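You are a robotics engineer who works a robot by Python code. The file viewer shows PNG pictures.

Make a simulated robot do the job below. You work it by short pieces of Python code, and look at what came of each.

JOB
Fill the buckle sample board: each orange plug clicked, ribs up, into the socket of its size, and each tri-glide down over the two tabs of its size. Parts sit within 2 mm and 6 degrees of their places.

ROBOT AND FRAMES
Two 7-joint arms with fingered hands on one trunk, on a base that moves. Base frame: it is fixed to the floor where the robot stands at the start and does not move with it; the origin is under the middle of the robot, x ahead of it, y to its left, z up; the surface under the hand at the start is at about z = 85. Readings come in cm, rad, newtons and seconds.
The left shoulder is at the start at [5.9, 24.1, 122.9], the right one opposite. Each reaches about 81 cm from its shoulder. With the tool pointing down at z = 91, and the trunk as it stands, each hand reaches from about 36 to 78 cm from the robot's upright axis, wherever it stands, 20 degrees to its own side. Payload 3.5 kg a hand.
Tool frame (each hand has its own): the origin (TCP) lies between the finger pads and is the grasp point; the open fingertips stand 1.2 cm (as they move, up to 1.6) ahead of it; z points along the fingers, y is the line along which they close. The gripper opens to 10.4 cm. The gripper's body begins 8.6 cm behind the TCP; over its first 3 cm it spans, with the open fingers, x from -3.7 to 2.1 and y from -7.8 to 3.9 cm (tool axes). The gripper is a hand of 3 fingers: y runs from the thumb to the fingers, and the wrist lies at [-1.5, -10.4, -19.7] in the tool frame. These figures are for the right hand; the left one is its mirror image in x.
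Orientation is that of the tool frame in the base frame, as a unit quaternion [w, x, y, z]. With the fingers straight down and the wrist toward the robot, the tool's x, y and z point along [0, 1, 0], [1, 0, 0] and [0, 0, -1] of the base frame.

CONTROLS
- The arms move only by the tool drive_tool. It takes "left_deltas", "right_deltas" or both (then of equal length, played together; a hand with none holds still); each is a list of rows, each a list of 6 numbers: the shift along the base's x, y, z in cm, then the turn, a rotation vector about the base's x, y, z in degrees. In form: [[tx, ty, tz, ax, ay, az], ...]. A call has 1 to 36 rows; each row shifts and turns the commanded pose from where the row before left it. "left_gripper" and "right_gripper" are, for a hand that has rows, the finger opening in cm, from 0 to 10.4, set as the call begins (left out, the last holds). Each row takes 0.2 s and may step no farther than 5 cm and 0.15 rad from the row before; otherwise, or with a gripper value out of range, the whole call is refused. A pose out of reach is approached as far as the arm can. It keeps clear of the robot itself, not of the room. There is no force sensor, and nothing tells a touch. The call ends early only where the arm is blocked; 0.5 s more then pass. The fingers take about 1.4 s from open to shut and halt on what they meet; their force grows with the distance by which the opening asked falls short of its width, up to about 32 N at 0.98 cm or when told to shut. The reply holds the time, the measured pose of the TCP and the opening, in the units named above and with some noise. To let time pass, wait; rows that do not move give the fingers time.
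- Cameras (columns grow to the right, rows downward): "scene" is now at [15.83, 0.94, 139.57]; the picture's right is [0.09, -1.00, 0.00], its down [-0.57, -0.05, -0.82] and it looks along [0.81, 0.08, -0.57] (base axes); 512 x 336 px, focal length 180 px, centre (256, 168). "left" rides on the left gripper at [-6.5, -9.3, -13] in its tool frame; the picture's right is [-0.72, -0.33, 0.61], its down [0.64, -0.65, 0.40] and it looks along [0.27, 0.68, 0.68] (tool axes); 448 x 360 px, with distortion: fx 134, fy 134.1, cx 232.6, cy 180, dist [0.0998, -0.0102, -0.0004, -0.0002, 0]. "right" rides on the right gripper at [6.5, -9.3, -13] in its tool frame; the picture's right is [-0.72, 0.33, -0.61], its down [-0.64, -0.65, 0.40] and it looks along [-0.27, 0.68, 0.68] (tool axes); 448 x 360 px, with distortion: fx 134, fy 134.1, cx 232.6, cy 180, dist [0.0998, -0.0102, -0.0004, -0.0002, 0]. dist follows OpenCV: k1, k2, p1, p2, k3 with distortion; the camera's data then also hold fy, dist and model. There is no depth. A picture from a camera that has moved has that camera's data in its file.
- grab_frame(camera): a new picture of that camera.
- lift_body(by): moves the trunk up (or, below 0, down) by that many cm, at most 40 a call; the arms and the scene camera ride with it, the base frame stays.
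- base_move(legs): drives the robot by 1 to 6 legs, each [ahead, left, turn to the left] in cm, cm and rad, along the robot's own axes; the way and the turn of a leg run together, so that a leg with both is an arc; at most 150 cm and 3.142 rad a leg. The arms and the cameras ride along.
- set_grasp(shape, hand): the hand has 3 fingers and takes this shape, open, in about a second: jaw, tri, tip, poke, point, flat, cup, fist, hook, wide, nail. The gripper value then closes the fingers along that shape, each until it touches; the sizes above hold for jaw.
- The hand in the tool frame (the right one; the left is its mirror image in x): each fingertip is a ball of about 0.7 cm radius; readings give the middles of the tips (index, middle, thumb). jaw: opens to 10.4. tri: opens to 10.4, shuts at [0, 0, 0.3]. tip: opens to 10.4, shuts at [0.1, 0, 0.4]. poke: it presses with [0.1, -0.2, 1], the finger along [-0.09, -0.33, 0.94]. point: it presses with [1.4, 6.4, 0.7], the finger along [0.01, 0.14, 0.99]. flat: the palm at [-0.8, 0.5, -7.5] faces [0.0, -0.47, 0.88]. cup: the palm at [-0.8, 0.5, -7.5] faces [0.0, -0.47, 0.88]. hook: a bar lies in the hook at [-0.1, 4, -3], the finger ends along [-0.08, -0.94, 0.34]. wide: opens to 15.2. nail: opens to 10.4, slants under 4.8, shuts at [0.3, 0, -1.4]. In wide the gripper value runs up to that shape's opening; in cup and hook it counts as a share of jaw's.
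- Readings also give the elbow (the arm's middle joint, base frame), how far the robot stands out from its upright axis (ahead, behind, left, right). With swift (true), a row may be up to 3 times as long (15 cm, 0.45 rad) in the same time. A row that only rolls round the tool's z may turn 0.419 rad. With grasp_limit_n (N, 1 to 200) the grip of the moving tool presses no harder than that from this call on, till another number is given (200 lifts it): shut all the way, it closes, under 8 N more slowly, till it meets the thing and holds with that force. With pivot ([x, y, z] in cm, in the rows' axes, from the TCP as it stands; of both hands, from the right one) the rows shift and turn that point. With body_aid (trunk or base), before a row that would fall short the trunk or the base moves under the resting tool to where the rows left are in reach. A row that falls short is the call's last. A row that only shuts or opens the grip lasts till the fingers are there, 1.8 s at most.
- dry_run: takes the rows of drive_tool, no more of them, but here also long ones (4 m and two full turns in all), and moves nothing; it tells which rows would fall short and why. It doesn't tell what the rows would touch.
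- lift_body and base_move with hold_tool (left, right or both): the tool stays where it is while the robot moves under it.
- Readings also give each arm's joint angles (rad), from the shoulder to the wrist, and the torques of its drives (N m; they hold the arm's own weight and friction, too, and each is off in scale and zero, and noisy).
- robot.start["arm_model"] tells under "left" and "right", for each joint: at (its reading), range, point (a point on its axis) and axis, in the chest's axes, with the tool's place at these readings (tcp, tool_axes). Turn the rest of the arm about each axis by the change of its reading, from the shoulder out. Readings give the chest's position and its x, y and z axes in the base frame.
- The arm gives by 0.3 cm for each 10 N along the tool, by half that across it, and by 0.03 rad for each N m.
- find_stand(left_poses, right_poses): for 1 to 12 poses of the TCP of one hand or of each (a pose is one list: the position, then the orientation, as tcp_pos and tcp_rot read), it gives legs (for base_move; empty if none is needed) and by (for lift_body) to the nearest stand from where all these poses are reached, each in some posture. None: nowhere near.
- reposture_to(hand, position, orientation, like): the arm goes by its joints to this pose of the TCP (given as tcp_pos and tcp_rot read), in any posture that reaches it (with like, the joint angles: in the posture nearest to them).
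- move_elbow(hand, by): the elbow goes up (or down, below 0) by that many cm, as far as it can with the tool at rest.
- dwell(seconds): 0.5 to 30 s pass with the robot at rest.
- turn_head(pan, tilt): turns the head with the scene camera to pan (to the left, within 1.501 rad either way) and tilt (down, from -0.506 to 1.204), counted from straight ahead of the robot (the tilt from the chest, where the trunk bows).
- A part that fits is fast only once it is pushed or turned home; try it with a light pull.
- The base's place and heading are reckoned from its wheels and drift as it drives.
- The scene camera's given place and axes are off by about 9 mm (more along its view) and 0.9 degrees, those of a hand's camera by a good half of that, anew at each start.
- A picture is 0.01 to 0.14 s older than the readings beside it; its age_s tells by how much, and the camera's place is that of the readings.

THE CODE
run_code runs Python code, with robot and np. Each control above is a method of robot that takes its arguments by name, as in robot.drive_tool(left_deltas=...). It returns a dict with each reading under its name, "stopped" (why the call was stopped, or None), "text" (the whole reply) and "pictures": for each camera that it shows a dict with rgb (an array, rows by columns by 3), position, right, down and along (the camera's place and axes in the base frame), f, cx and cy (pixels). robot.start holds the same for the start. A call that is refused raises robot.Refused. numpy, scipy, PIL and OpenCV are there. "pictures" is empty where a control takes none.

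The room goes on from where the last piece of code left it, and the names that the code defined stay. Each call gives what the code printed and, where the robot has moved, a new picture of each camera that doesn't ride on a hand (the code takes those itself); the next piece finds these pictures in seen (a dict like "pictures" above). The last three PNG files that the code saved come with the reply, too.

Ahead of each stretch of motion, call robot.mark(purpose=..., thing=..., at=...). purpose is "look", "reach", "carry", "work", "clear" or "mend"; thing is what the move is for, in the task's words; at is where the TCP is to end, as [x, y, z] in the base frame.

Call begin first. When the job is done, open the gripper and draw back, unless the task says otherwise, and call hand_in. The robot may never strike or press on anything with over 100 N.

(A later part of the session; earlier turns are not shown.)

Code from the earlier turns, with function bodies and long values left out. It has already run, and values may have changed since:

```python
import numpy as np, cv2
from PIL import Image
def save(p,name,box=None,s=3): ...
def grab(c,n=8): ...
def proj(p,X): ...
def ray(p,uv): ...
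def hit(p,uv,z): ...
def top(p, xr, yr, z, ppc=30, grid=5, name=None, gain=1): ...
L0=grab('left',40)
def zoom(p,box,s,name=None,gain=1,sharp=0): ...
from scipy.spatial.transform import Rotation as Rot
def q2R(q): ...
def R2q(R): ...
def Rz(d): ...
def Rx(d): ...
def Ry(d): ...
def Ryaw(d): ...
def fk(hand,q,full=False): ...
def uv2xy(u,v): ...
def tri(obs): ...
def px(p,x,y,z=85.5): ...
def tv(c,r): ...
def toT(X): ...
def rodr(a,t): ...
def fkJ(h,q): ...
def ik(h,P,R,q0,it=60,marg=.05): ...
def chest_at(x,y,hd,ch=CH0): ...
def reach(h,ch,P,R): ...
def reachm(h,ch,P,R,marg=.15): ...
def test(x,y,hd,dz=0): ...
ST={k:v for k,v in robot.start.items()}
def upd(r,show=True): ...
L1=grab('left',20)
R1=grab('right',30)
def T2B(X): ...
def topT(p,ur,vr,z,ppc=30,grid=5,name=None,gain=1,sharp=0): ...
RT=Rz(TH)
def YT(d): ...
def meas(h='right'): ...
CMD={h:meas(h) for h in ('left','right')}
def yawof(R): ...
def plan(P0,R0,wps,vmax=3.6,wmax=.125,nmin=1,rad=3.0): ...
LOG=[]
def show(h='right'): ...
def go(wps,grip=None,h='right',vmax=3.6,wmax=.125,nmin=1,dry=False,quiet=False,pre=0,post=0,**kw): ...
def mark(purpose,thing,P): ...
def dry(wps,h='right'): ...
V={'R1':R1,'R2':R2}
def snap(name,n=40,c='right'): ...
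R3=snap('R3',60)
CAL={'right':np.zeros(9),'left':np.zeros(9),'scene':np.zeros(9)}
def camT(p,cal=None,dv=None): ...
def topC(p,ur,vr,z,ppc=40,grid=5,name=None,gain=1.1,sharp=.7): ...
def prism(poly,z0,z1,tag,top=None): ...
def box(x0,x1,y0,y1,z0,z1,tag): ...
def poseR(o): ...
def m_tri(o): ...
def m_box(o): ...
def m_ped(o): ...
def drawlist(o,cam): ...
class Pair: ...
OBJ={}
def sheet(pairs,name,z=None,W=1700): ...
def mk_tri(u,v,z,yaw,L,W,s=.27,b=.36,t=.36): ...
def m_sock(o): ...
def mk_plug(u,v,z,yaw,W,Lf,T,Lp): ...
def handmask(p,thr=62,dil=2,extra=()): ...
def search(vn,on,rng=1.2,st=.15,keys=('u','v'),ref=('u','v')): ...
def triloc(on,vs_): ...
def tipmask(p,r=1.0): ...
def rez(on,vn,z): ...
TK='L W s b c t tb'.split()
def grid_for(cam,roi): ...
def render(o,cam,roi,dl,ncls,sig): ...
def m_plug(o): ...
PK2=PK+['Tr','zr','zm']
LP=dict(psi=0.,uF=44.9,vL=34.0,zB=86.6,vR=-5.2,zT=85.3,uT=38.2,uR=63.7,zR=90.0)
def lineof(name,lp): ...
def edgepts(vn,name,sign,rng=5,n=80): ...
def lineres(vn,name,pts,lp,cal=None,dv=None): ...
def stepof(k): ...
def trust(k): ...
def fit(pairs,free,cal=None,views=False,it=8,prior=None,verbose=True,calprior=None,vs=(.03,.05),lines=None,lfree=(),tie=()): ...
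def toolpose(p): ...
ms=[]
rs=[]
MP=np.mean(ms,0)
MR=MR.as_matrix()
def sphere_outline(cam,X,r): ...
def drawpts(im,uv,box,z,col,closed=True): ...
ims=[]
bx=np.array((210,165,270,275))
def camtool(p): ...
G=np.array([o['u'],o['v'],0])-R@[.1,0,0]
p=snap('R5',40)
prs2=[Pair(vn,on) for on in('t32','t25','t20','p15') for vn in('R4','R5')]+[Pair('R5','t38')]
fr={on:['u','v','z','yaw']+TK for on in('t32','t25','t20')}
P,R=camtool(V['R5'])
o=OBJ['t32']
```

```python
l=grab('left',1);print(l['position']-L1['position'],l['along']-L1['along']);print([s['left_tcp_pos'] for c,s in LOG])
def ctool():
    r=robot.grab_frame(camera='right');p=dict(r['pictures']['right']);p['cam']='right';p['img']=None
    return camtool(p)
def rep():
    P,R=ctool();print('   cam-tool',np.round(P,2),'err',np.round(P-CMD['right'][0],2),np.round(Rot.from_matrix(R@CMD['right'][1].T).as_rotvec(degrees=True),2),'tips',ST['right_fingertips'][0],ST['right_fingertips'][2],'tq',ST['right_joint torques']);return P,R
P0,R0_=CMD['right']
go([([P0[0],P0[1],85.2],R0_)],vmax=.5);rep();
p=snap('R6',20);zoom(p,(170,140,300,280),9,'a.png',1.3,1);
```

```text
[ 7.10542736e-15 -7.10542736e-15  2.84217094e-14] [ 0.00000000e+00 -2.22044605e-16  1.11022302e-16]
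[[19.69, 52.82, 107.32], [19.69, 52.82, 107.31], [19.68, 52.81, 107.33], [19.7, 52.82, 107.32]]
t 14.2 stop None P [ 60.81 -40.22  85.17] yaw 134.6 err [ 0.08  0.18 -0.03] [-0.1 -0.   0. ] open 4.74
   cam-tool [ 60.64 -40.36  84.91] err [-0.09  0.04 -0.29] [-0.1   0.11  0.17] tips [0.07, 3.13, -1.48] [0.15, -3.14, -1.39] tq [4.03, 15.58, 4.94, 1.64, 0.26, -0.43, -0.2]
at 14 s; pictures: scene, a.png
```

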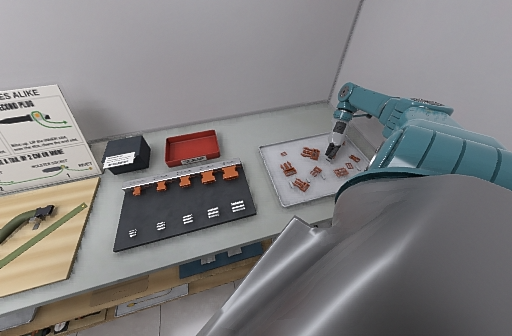

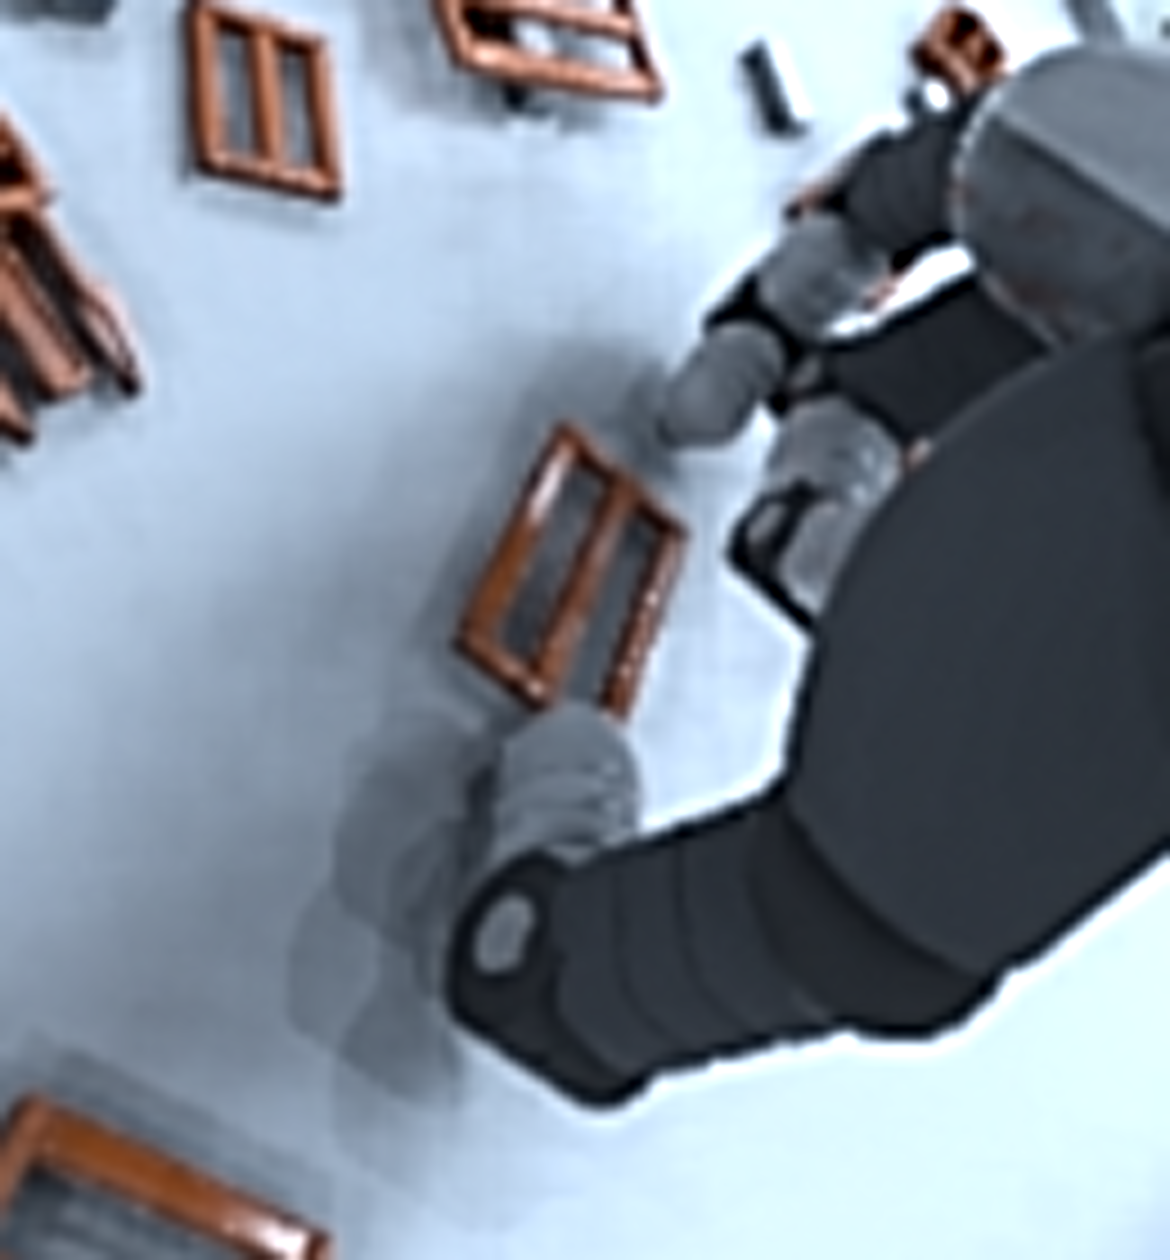

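```python
p=V['R6'];p['mask']=handmask(p,extra=tipmask(p))
fit([Pair('R6',on) for on in('t32','t25','t20','p15','t38')],{},views=['R6'],vs=(.5,.5),it=6)
def truetool(p):
    c=camT(p,np.zeros(9));R=np.array([c['right'],c['down'],c['along']]).T@MR.T;return c['position']-R@MP,R
for vn in('R4','R5','R6'):
    print(vn,'cam',np.round(camtool(V[vn])[0],2),'vision',np.round(truetool(V[vn])[0],2),'read',np.round(toolpose(V[vn])[0],2),V[vn]['st']['chest position'])
print([np.round(robot.grab_frame(camera='right')['pictures']['right']['position'],3) for i in range(3)],seen['scene']['position'])
print(robot.grab_frame(camera='right')['text'])
```

```text
R6 [ 0.04  0.07 -0.03  0.35  0.21  0.45]; cost 298.0 rms [('R6', 't32', 3.8), ('R6', 't25', 4.4), ('R6', 't20', 3.2), ('R6', 'p15', 4.1), ('R6', 't38', 3.8)]
R4 cam [ 60.91 -40.81  88.9 ] vision [ 60.92 -40.81  88.91] read [ 60.86 -40.8   88.82] [10.46, 5.79, 123.16]
R5 cam [ 60.77 -40.38  85.97] vision [ 60.69 -40.33  85.97] read [ 60.69 -40.31  85.85] [10.48, 5.8, 123.16]
R6 cam [ 60.64 -40.36  84.91] vision [ 60.63 -40.31  84.99] read [ 60.81 -40.22  85.17] [10.47, 5.79, 123.16]
[array([ 75.8 , -29.  ,  97.86]), array([ 75.8 , -29.  ,  97.86]), array([ 75.8 , -29.  ,  97.86])] [ 20.23   7.72 136.97]
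taken
at 14 s; pictures: none, as the robot has not moved
```

```python
go([([P0[0],P0[1],84.8],R0_)],vmax=.5,post=2);rep();
p=snap('R7',20);p['mask']=handmask(p,extra=tipmask(p));zoom(p,(170,140,300,280),9,'a.png',1.3,1);rep()
fit([Pair('R7',on) for on in('t32','t25','t20','p15','t38')],{},views=['R7'],vs=(.5,.5),it=6);print(np.round(truetool(p)[0],2))
```

```text
t 14.9 stop None P [ 60.9  -40.22  84.81] yaw 134.4 err [0.17 0.18 0.01] [-0.2 -0.1 -0.1] open 4.74
   cam-tool [ 60.67 -40.32  84.75] err [-0.07  0.08 -0.05] [-0.09  0.1   0.12] tips [0.07, 3.13, -1.48] [0.15, -3.14, -1.39] tq [4.0, 15.3, 4.82, 1.55, 0.15, -0.37, -0.15]
   cam-tool [ 60.67 -40.32  84.75] err [-0.07  0.08 -0.05] [-0.09  0.1   0.12] tips [0.07, 3.13, -1.48] [0.15, -3.14, -1.39] tq [4.0, 15.3, 4.82, 1.55, 0.15, -0.37, -0.15]
R7 [ 0.09 -0.05 -0.04 -0.01 -0.04 -0.19]; cost 243.3 rms [('R7', 't32', 3.5), ('R7', 't25', 3.8), ('R7', 't20', 2.7), ('R7', 'p15', 3.9), ('R7', 't38', 3.5)]
[ 60.66 -40.28  84.85]
at 15 s; pictures: scene, a.png
```

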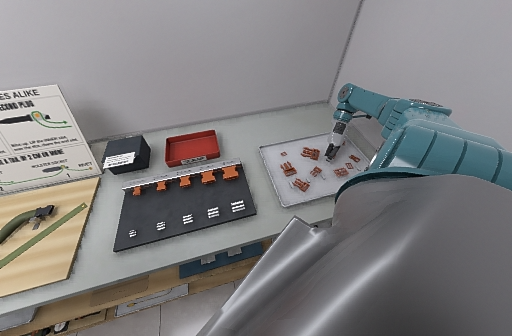

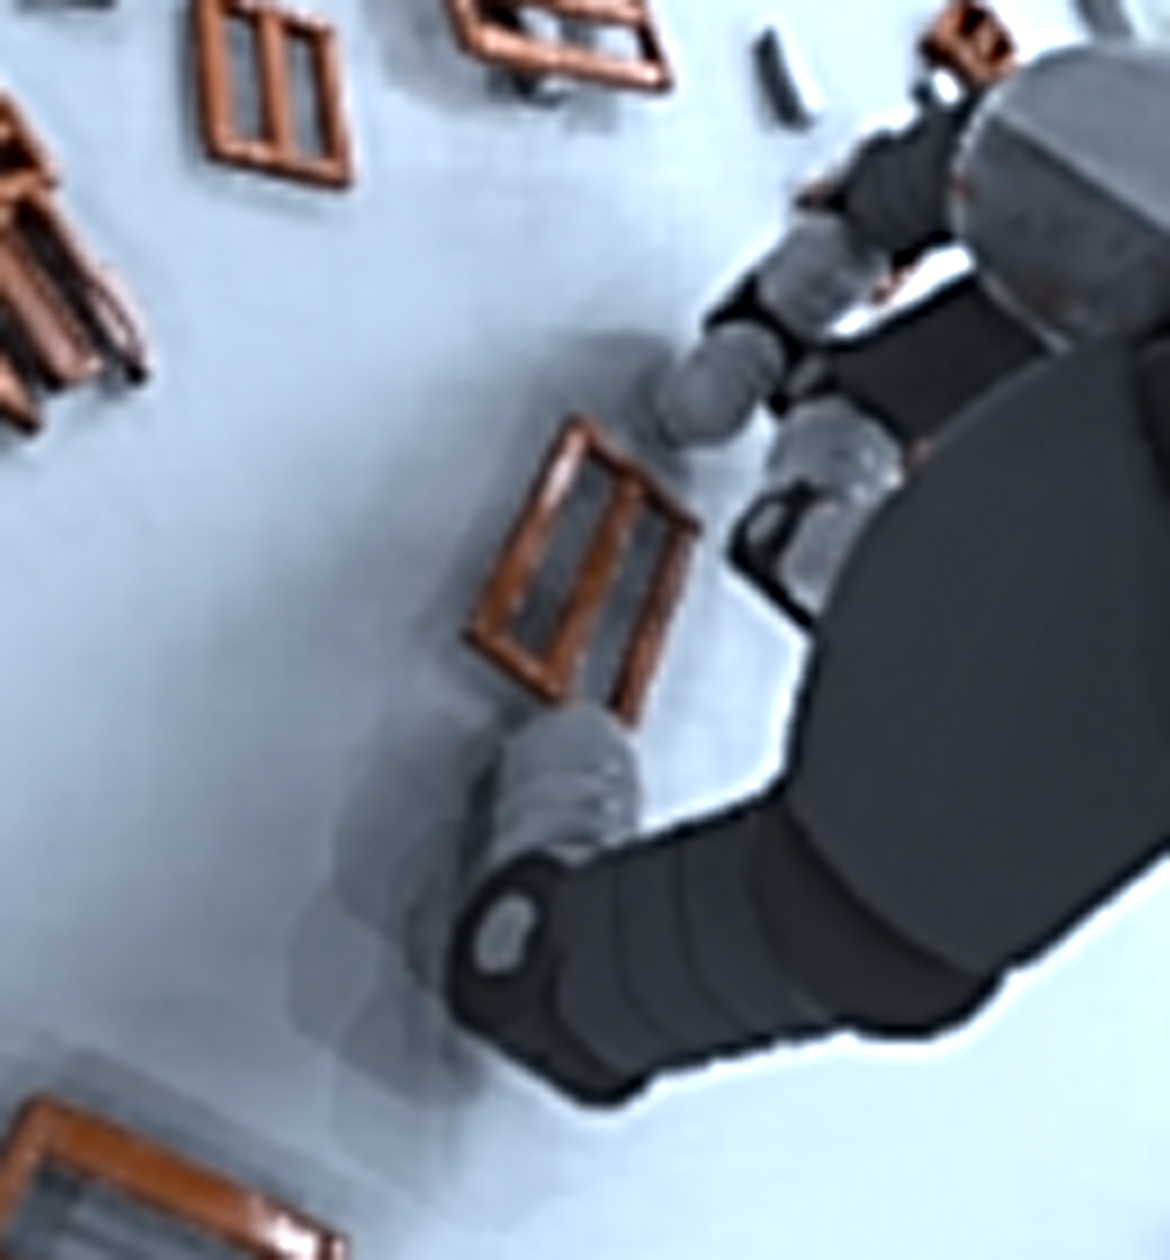

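```python
def fkT(st):
    P,R=fk('right',st['right_joint angles']);C=np.array(st['chest axes']).T
    return toT(np.array(st['chest position'])+C@P),RT.T@C@R
for vn in('R2','R3','R4','R5','R6','R7'):
    st=V[vn]['st'];print(vn,'fk',np.round(fkT(st)[0],2),'cam',np.round(camtool(V[vn])[0],2),'vis',np.round(truetool(V[vn])[0],2),'read',np.round(toolpose(V[vn])[0],2),st['right_joint angles'],st['right_elbow'])
```

```text
R2 fk [ 57.11 -13.87  93.07] cam [ 57.12 -13.88  92.93] vis [ 57.1  -13.9   92.95] read [ 57.06 -13.88  93.02] [-0.422, 0.986, 0.538, 2.136, 1.491, -1.241, -0.642] [47.06, -28.54, 108.63]
R3 fk [ 58.02 -24.84  91.88] cam [ 58.04 -24.99  91.85] vis [ 58.04 -24.98  91.83] read [ 58.13 -24.98  91.89] [-0.548, 0.911, 0.799, 1.861, 1.681, -1.466, -1.148] [44.34, -30.5, 108.17]
R4 fk [ 60.91 -40.8   88.93] cam [ 60.91 -40.81  88.9 ] vis [ 60.92 -40.81  88.91] read [ 60.86 -40.8   88.82] [-0.065, 1.339, 0.038, 0.937, 1.819, -1.866, -2.543] [54.29, -24.88, 115.91]
R5 fk [ 60.69 -40.25  85.92] cam [ 60.77 -40.38  85.97] vis [ 60.69 -40.33  85.97] read [ 60.69 -40.31  85.85] [-0.047, 1.272, 0.033, 0.894, 1.81, -1.803, -2.475] [53.56, -24.88, 113.82]
R6 fk [ 60.66 -40.23  85.04] cam [ 60.64 -40.36  84.91] vis [ 60.63 -40.31  84.99] read [ 60.81 -40.22  85.17] [-0.002, 1.251, 0.0, 0.866, 1.784, -1.801, -2.492] [53.86, -24.49, 113.3]
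R7 fk [ 60.71 -40.2   84.77] cam [ 60.67 -40.32  84.75] vis [ 60.66 -40.28  84.85] read [ 60.9  -40.22  84.81] [0.012, 1.244, -0.009, 0.857, 1.775, -1.799, -2.496] [54.03, -24.22, 113.27]
at 15 s; pictures: none, as the robot has not moved
```

```python
go([([P0[0],P0[1],84.5],R0_)],vmax=.5,post=1);rep();print(np.round(fkT(ST)[0],2))
p=snap('R8',20);p['mask']=handmask(p,extra=tipmask(p));zoom(p,(170,140,300,280),9,'a.png',1.3,1)
fit([Pair('R8',on) for on in('t32','t25','t20','p15','t38')],{},views=['R8'],vs=(.3,.2),it=6);print(np.round(truetool(p)[0],2))
```

```text
t 15.7 stop None P [ 60.92 -40.26  84.76] yaw 134.5 err [0.19 0.14 0.26] [-0.3 -0.2 -0. ] open 4.69
   cam-tool [ 60.71 -40.39  84.74] err [-0.02  0.02  0.24] [-0.21 -0.04  0.02] tips [0.07, 3.13, -1.48] [0.08, -3.07, -1.48] tq [3.02, 12.26, 3.57, 1.21, -0.07, 0.45, -0.28]
[ 60.82 -40.52  84.79]
R8 [ 0.1  -0.03  0.01  0.05 -0.1  -0.16]; cost 246.8 rms [('R8', 't32', 3.4), ('R8', 't25', 3.9), ('R8', 't20', 2.6), ('R8', 'p15', 3.9), ('R8', 't38', 3.6)]
[ 60.69 -40.32  84.79]
at 16 s; pictures: scene, a.png
```

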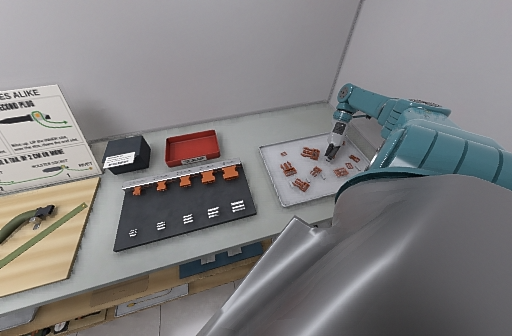

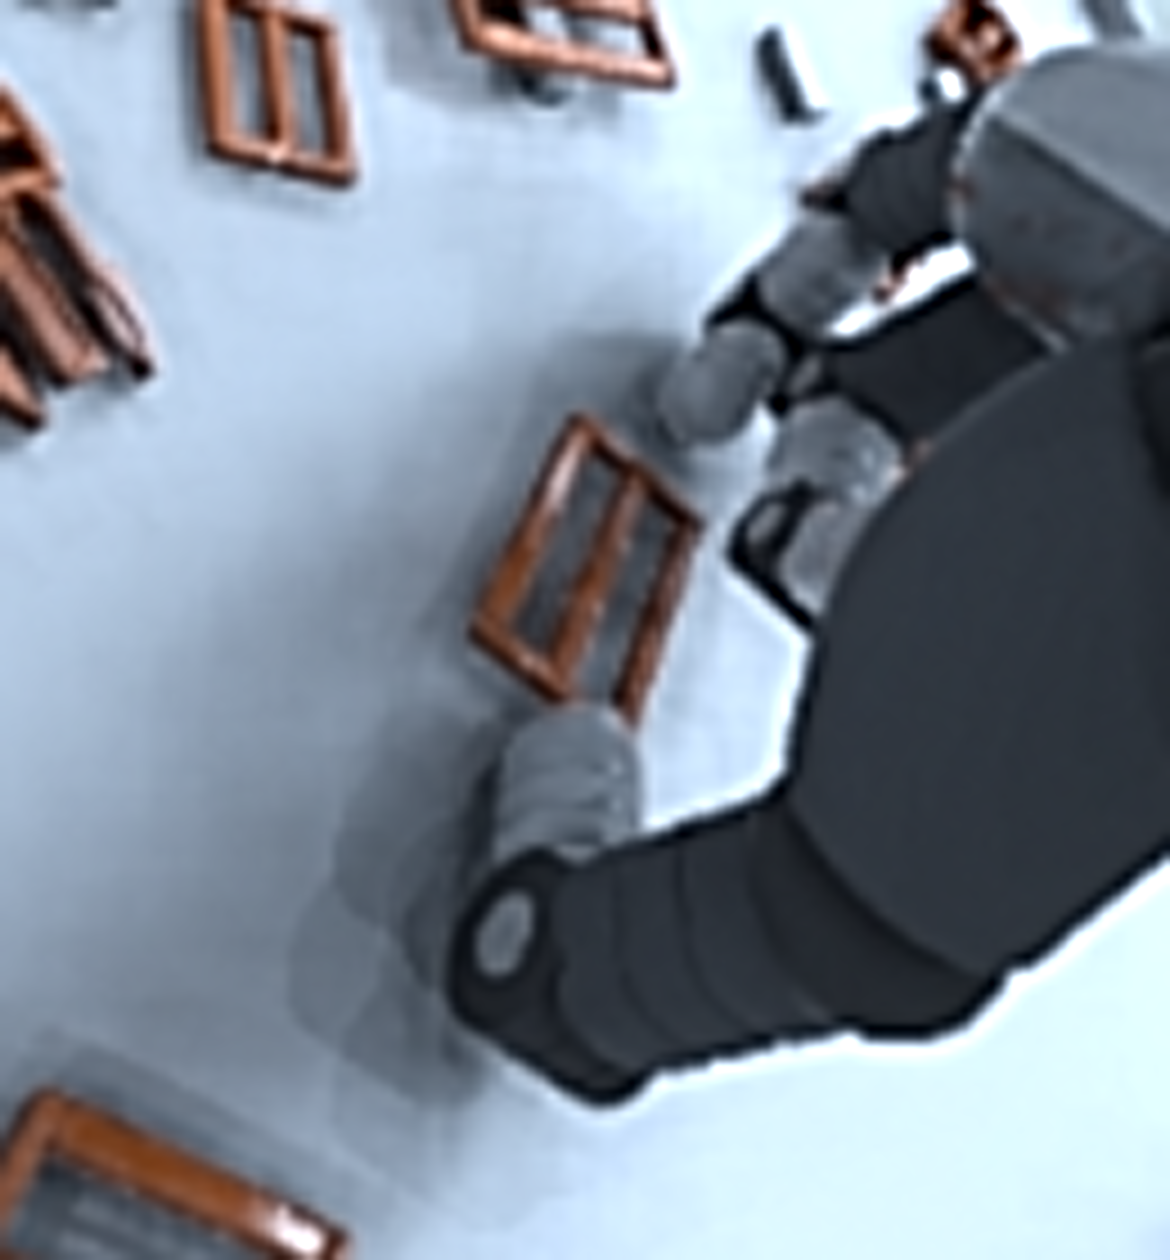

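```python
go([([P0[0],P0[1],84.7],R0_)],grip=0,vmax=.5,post=4,grasp_limit_n=5);rep()
p=snap('R9',20);zoom(p,(170,140,300,280),9,'a.png',1.3,1);
```

```text
t 17.2 stop None P [ 60.71 -40.2   84.68] yaw 134.6 err [-0.02  0.2  -0.02] [-0.2 -0.1  0. ] open 3.53
   cam-tool [ 60.69 -40.39  84.59] err [-0.04  0.02 -0.11] [-0.17  0.14  0.05] tips [0.19, 2.39, -1.49] [0.25, -2.5, -1.49] tq [3.57, 14.05, 4.23, 1.39, 0.17, -0.19, -0.18]
at 17 s; pictures: scene, a.png
```

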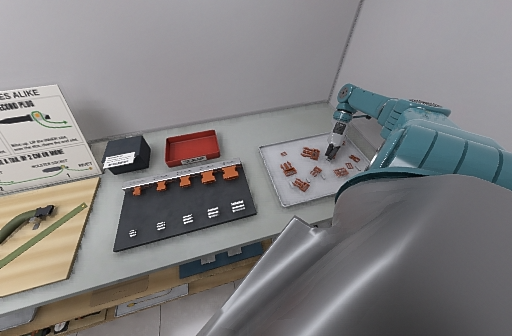

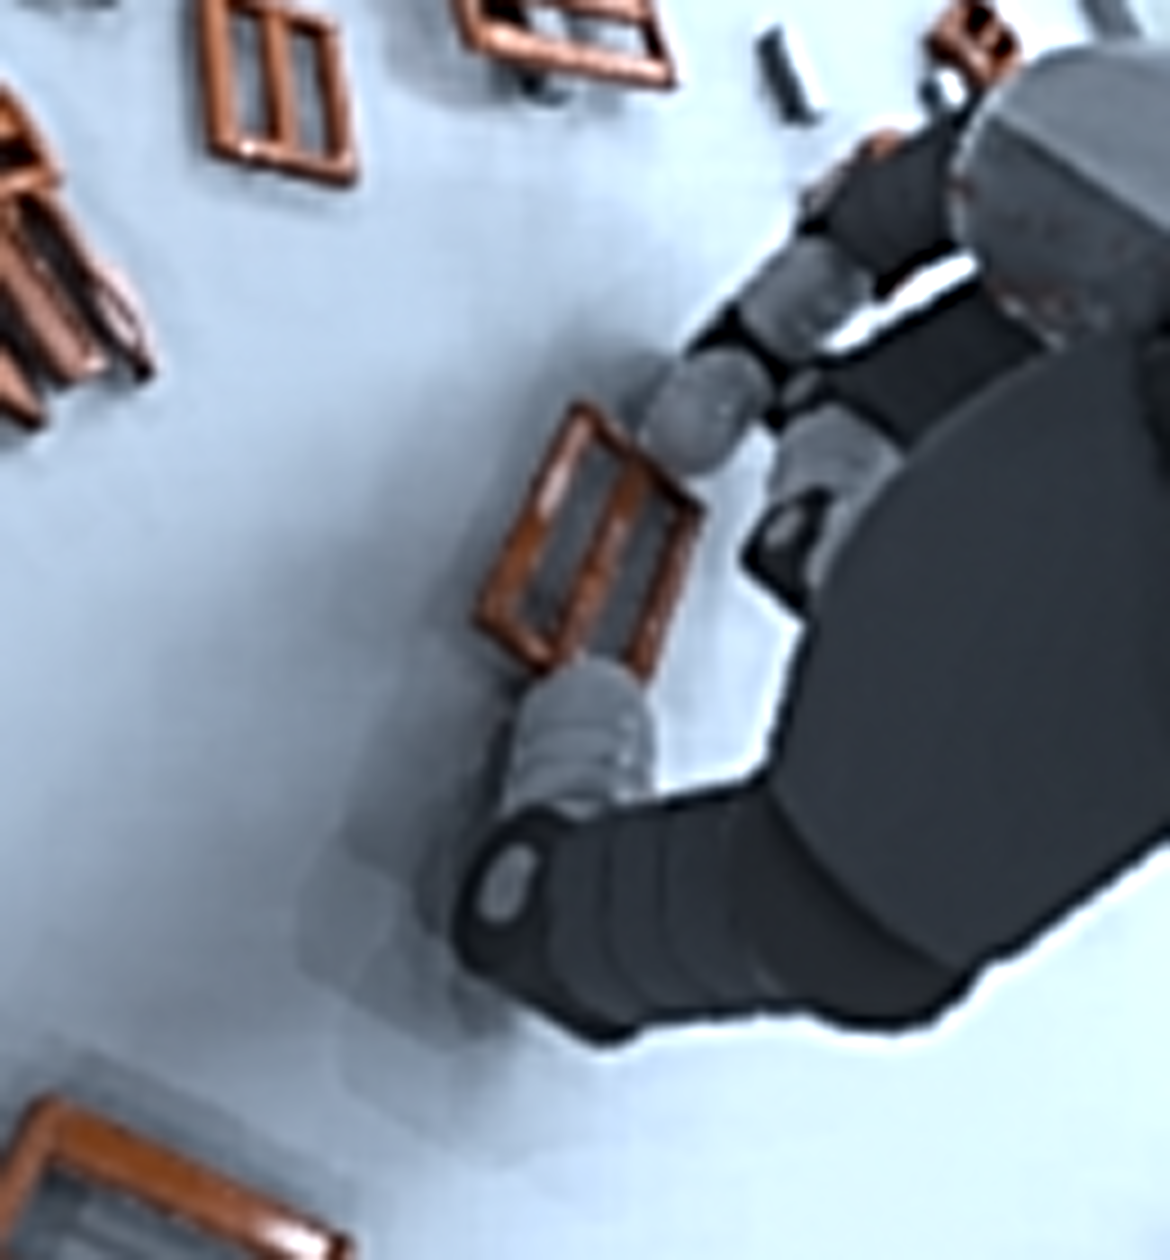

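```python
mark('carry','32 mm tri-glide',[48.3,7,86.8])
go([([P0[0],P0[1],88.0],R0_)],vmax=.8);rep()
p=snap('R10',40);zoom(p,(170,140,300,280),9,'a.png',1.3,1);
```

```text
t 18.9 stop None P [ 60.69 -40.15  88.02] yaw 134.7 err [-0.05  0.25  0.02] [-0.1 -0.   0.1] open 3.34
   cam-tool [ 60.75 -40.1   87.96] err [ 0.02  0.31 -0.04] [-0.08  0.1   0.05] tips [0.21, 2.39, -1.3] [0.25, -2.5, -1.49] tq [4.69, 15.16, 4.76, 0.83, 0.12, -0.58, -0.15]
at 19 s; pictures: scene, a.png
```

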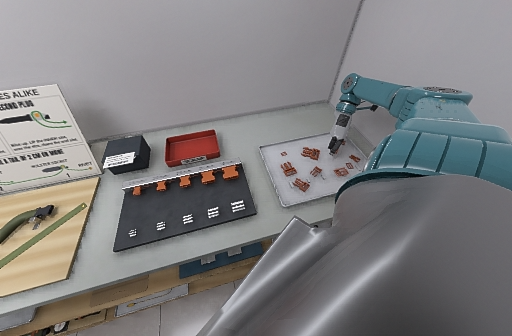

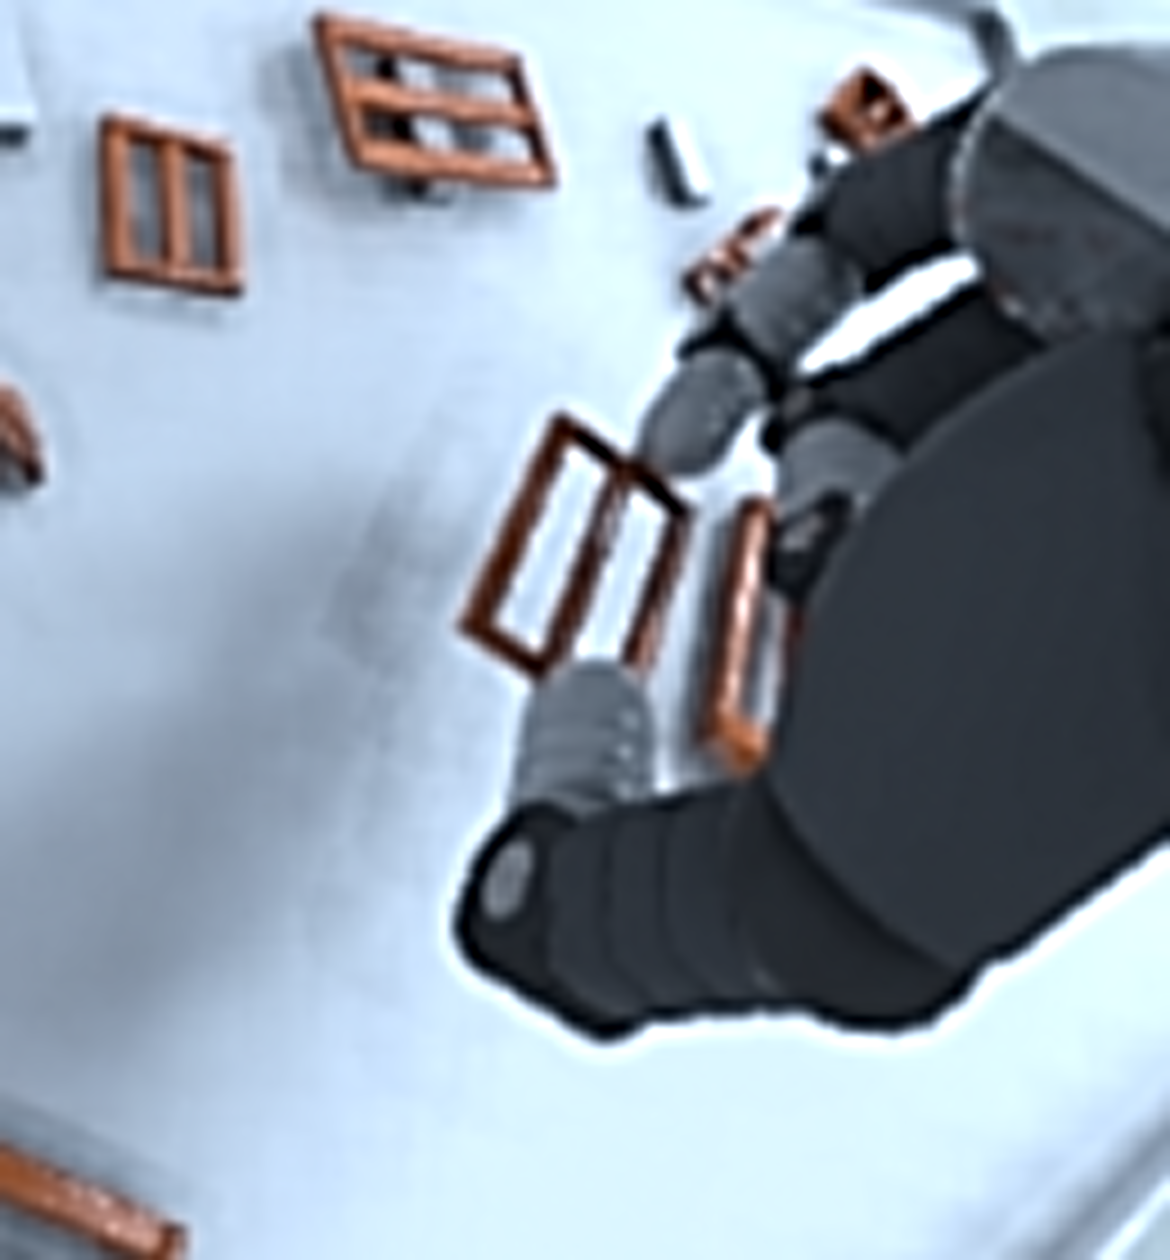

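```python
dz=.22
CAL['right'][:3]+=MR.T@np.array([0,0,dz])
for o in OBJ.values(): o['z']-=dz
LP['zB']-=dz;LP['zT']-=dz
R90=YT(90)
def setcam(p,P,R):
    Rc=RT@R@MR;p['position']=T2B(P+R@MP);p['right'],p['down'],p['along']=Rc.T
def toolview(vn):
    p=dict(V[vn]);setcam(p,np.zeros(3),R90);p['dv']=np.zeros(6);V[vn+'h']=p;return vn+'h'
def tips2(p,r=(.75,.8,.9)):
    q=dict(p);setcam(q,np.zeros(3),R90);q['dv']=np.zeros(6);cam=camT(q);ex=[]
    for t,rr in zip(p['st']['right_fingertips'],r):
        X=R90@np.array(t);uv=proj(cam,X);ex.append((uv[0]+.8,uv[1]+.8,rr*134/((X-cam['position'])@cam['along'])))
    return ex
for vn in('R9','R10'): V[vn]['mask']=handmask(V[vn],extra=tips2(V[vn]));toolview(vn)
c=camT(V['R10h'])
def hitk(c,uv,k,val):
    d=ray(c,np.array(uv,float));return c['position']+d*(val-c['position'][k])/d[k]
print('thumb pin',hitk(c,(226.4,237.6),0,-1.1),'knuckle low',hitk(c,(220,242),0,-1.1))
o=dict(OBJ['t32']);o.update(u=-.2,v=0,z=.85,yaw=0);OBJ['h']=o
for vn in('R9h','R10h'):
    OBJ['h'].update(u=-.2,v=0,z=.95,yaw=0,pitch=0,roll=0)
    fit([Pair(vn,'h')],{'h':['u','v','yaw']},it=5)
    fit([Pair(vn,'h')],{'h':['u','v','z','yaw','pitch','roll']},it=6)
sheet([Pair('R10h','h')],'a.png',z=10)
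```

```text
thumb pin [-1.1        -5.27145419  3.39426148] knuckle low [-1.1        -5.53998803  2.67018916]
h u=-0.17(0.03) v=0.12(0.08) yaw=-0.35(1.26)
cost 23.2 rms [('R9h', 'h', 3.2)]
h u=-0.25(0.29) v=0.00(0.47) z=1.07(0.55) yaw=-0.79(1.91) pitch=3.66(4.63) roll=-0.74(3.12)
cost 20.2 rms [('R9h', 'h', 3.0)]
h u=-0.35(0.03) v=-0.12(0.06) yaw=0.77(0.78)
cost 26.9 rms [('R10h', 'h', 3.4)]
h u=-0.28(0.13) v=-0.05(0.23) z=0.90(0.26) yaw=0.52(0.99) pitch=-7.41(3.09) roll=-2.12(1.74)
cost 20.1 rms [('R10h', 'h', 2.9)]
at 19 s; pictures: a.png
```

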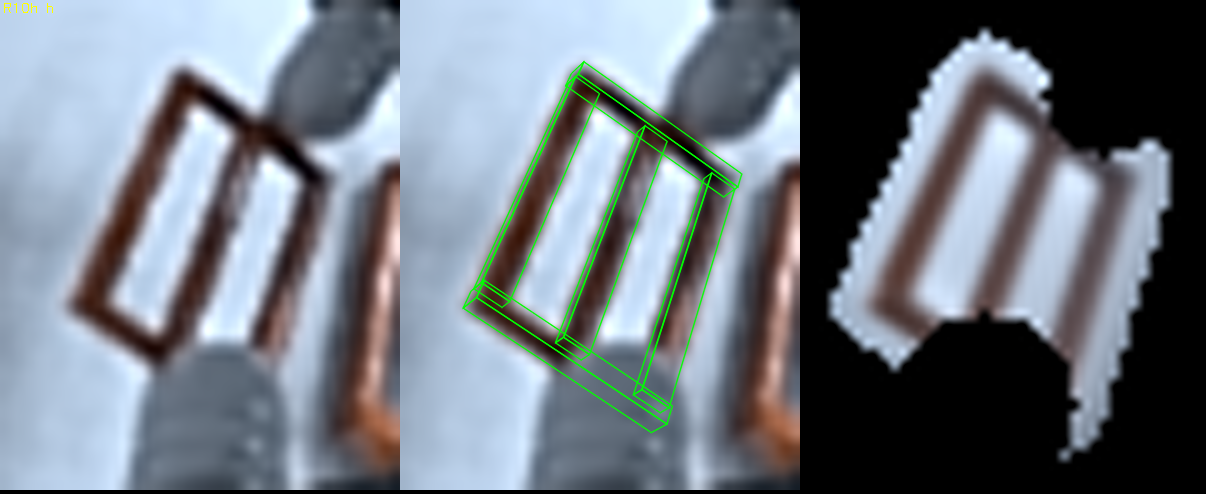

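```python
w=[([59,-36,90.5],YT(128)),([52,-12,91.5],YT(100)),([48.55,7.0,89.2],R90)]
dry(w)
go(w,vmax=3.2,post=1);rep()
def fuse(p):
    st=p['st'];A=[camtool(p),toolpose(p),fkT(st)];w=np.array([.4,.35,.25])
    P=w@np.array([a[0] for a in A]);R=Rot.from_matrix([a[1] for a in A]).mean(w).as_matrix()
    p['raw']=[p['position'],p['right'],p['down'],p['along']];setcam(p,P,R);p['dv']=np.zeros(6);return P,R
def shot(name,n=40):
    p=snap(name,n);p['cmd']=CMD['right'];fuse(p);p['mask']=handmask(p,extra=tips2(p));toolview(name);return p
p=shot('R11',60);zoom(p,(0,0,448,360),3.4,'a.png',1.1,.7);zoom(p,(150,130,290,270),9,'b.png',1.2,1);
```

```text
every row is in reach
right fingertips at the last pose, as now bent (base frame): [[42.8, 24.3, 90.4], [44.8, 22.0, 94.8], [44.4, 19.7, 90.6]]
t 23.2 stop None P [48.46  7.21 89.16] yaw 89.9 err [-0.09  0.21 -0.04] [-0.2  0.  -0.1] open 0.68
   cam-tool [48.43  7.17 89.19] err [-0.12  0.17 -0.01] [-0.14  0.01 -0.  ] tips [0.39, 0.76, -1.25] [0.28, -1.35, -1.5] tq [7.33, 5.3, 5.05, 4.28, 0.14, 0.65, -0.2]
at 23 s; pictures: scene, a.png, b.png
```

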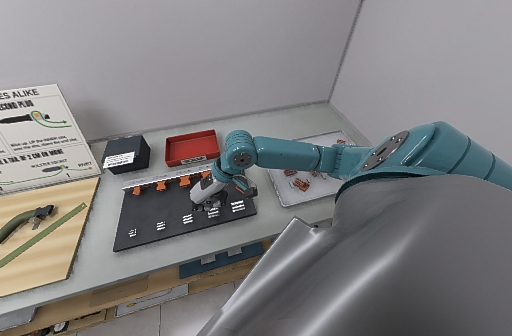

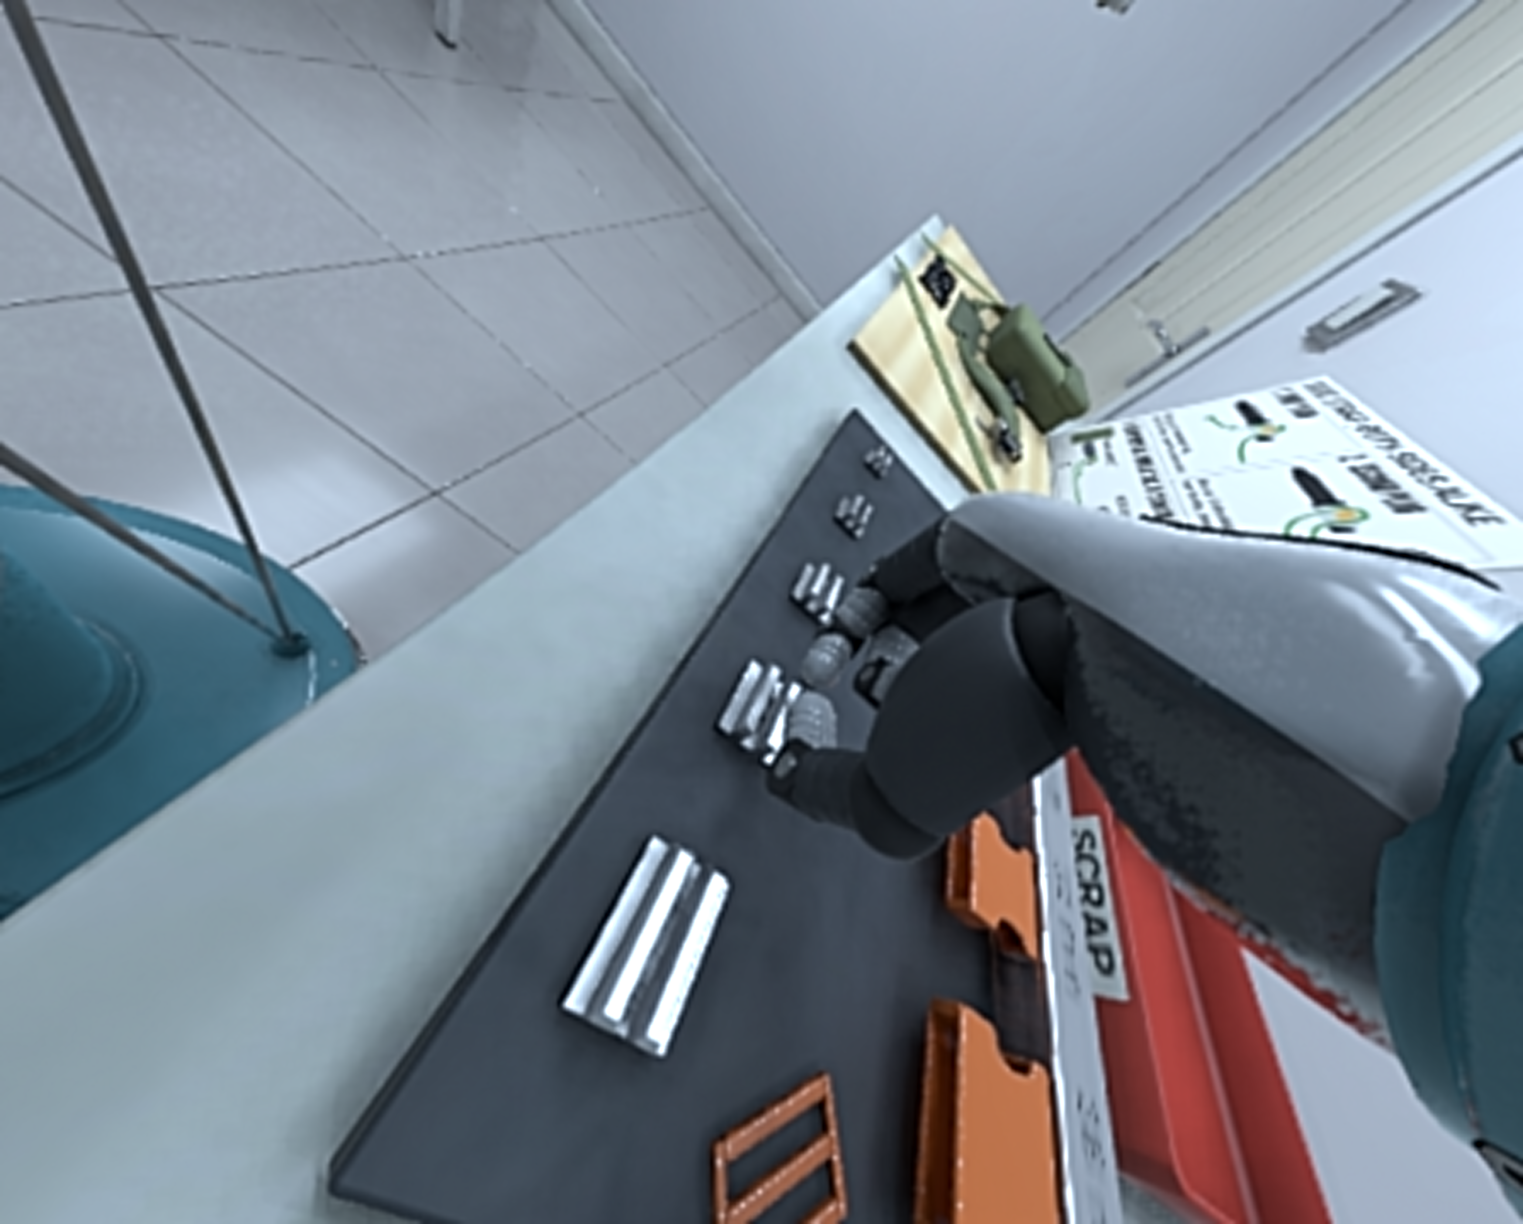

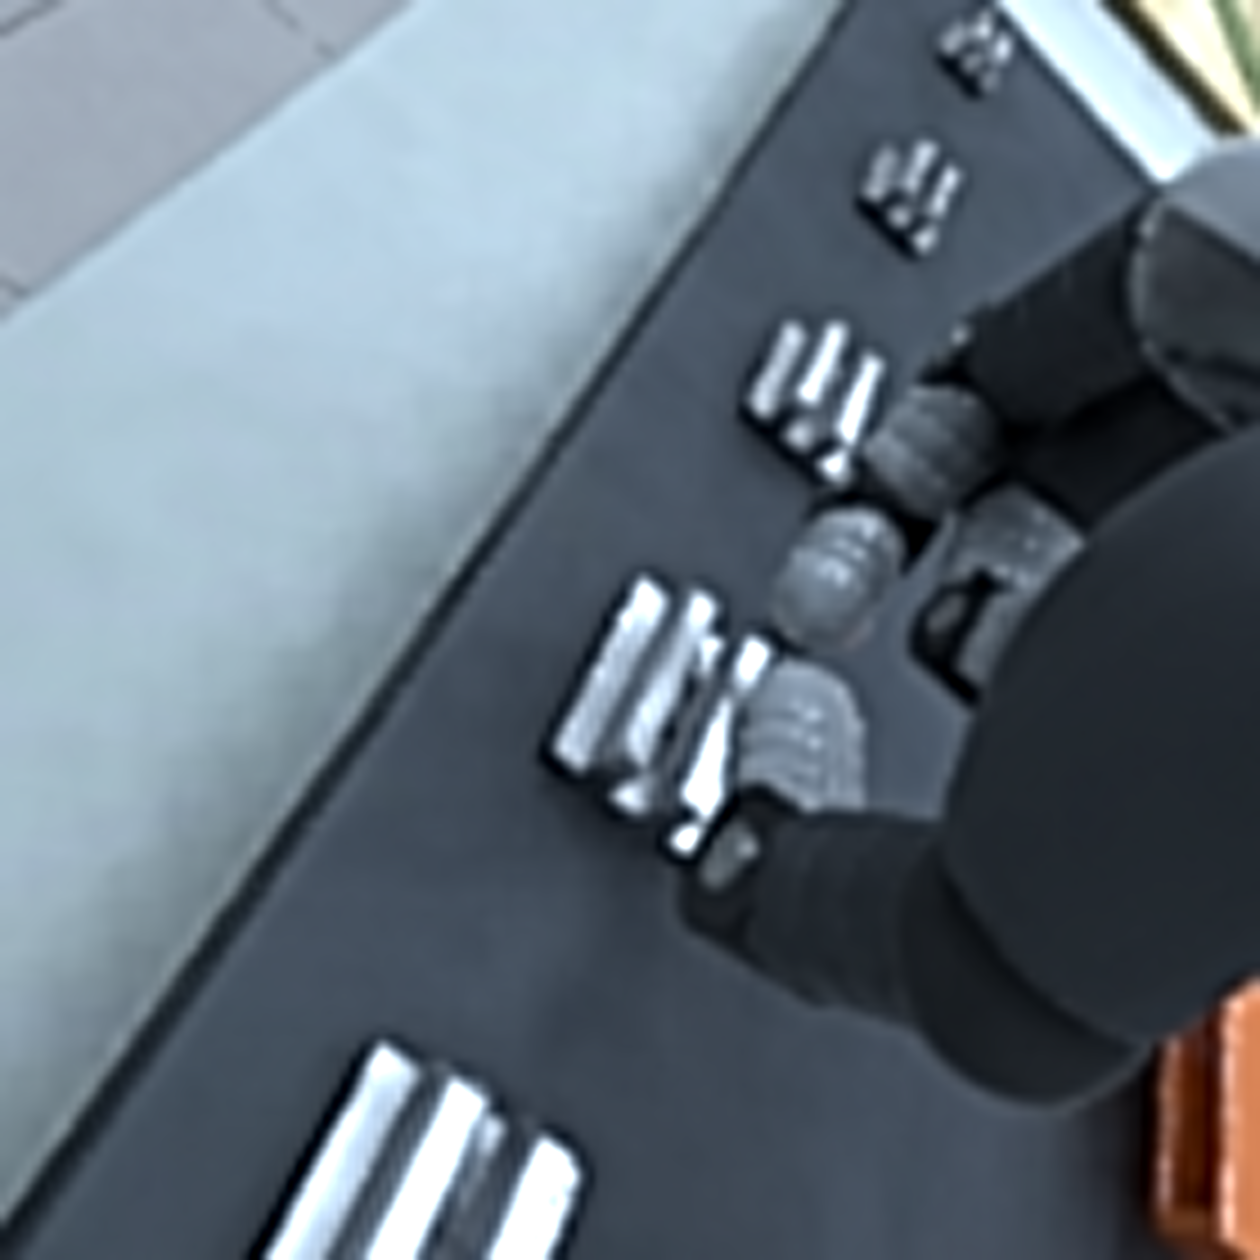

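```python
a=zoom(L0,(235,235,285,280),14,None,1.8,1);b=zoom(R1,(195,235,245,280),14,None,1.6,1)
c=zoom(R3,(210,215,260,260),14,None,1.6,1);d=zoom(V['R11'],(222,180,272,225),14,None,1.9,1)
Image.fromarray(np.vstack([np.hstack([a,b]),np.hstack([c,d])])).save('a.png')
L2=grab('left',30);zoom(L2,(300,60,448,260),7,'b.png',1.4,1)
topC(V['R11'],(44,66),(-7,12),86.8,70,name='c.png');
```

```text
at 23 s; pictures: a.png, b.png, c.png
```

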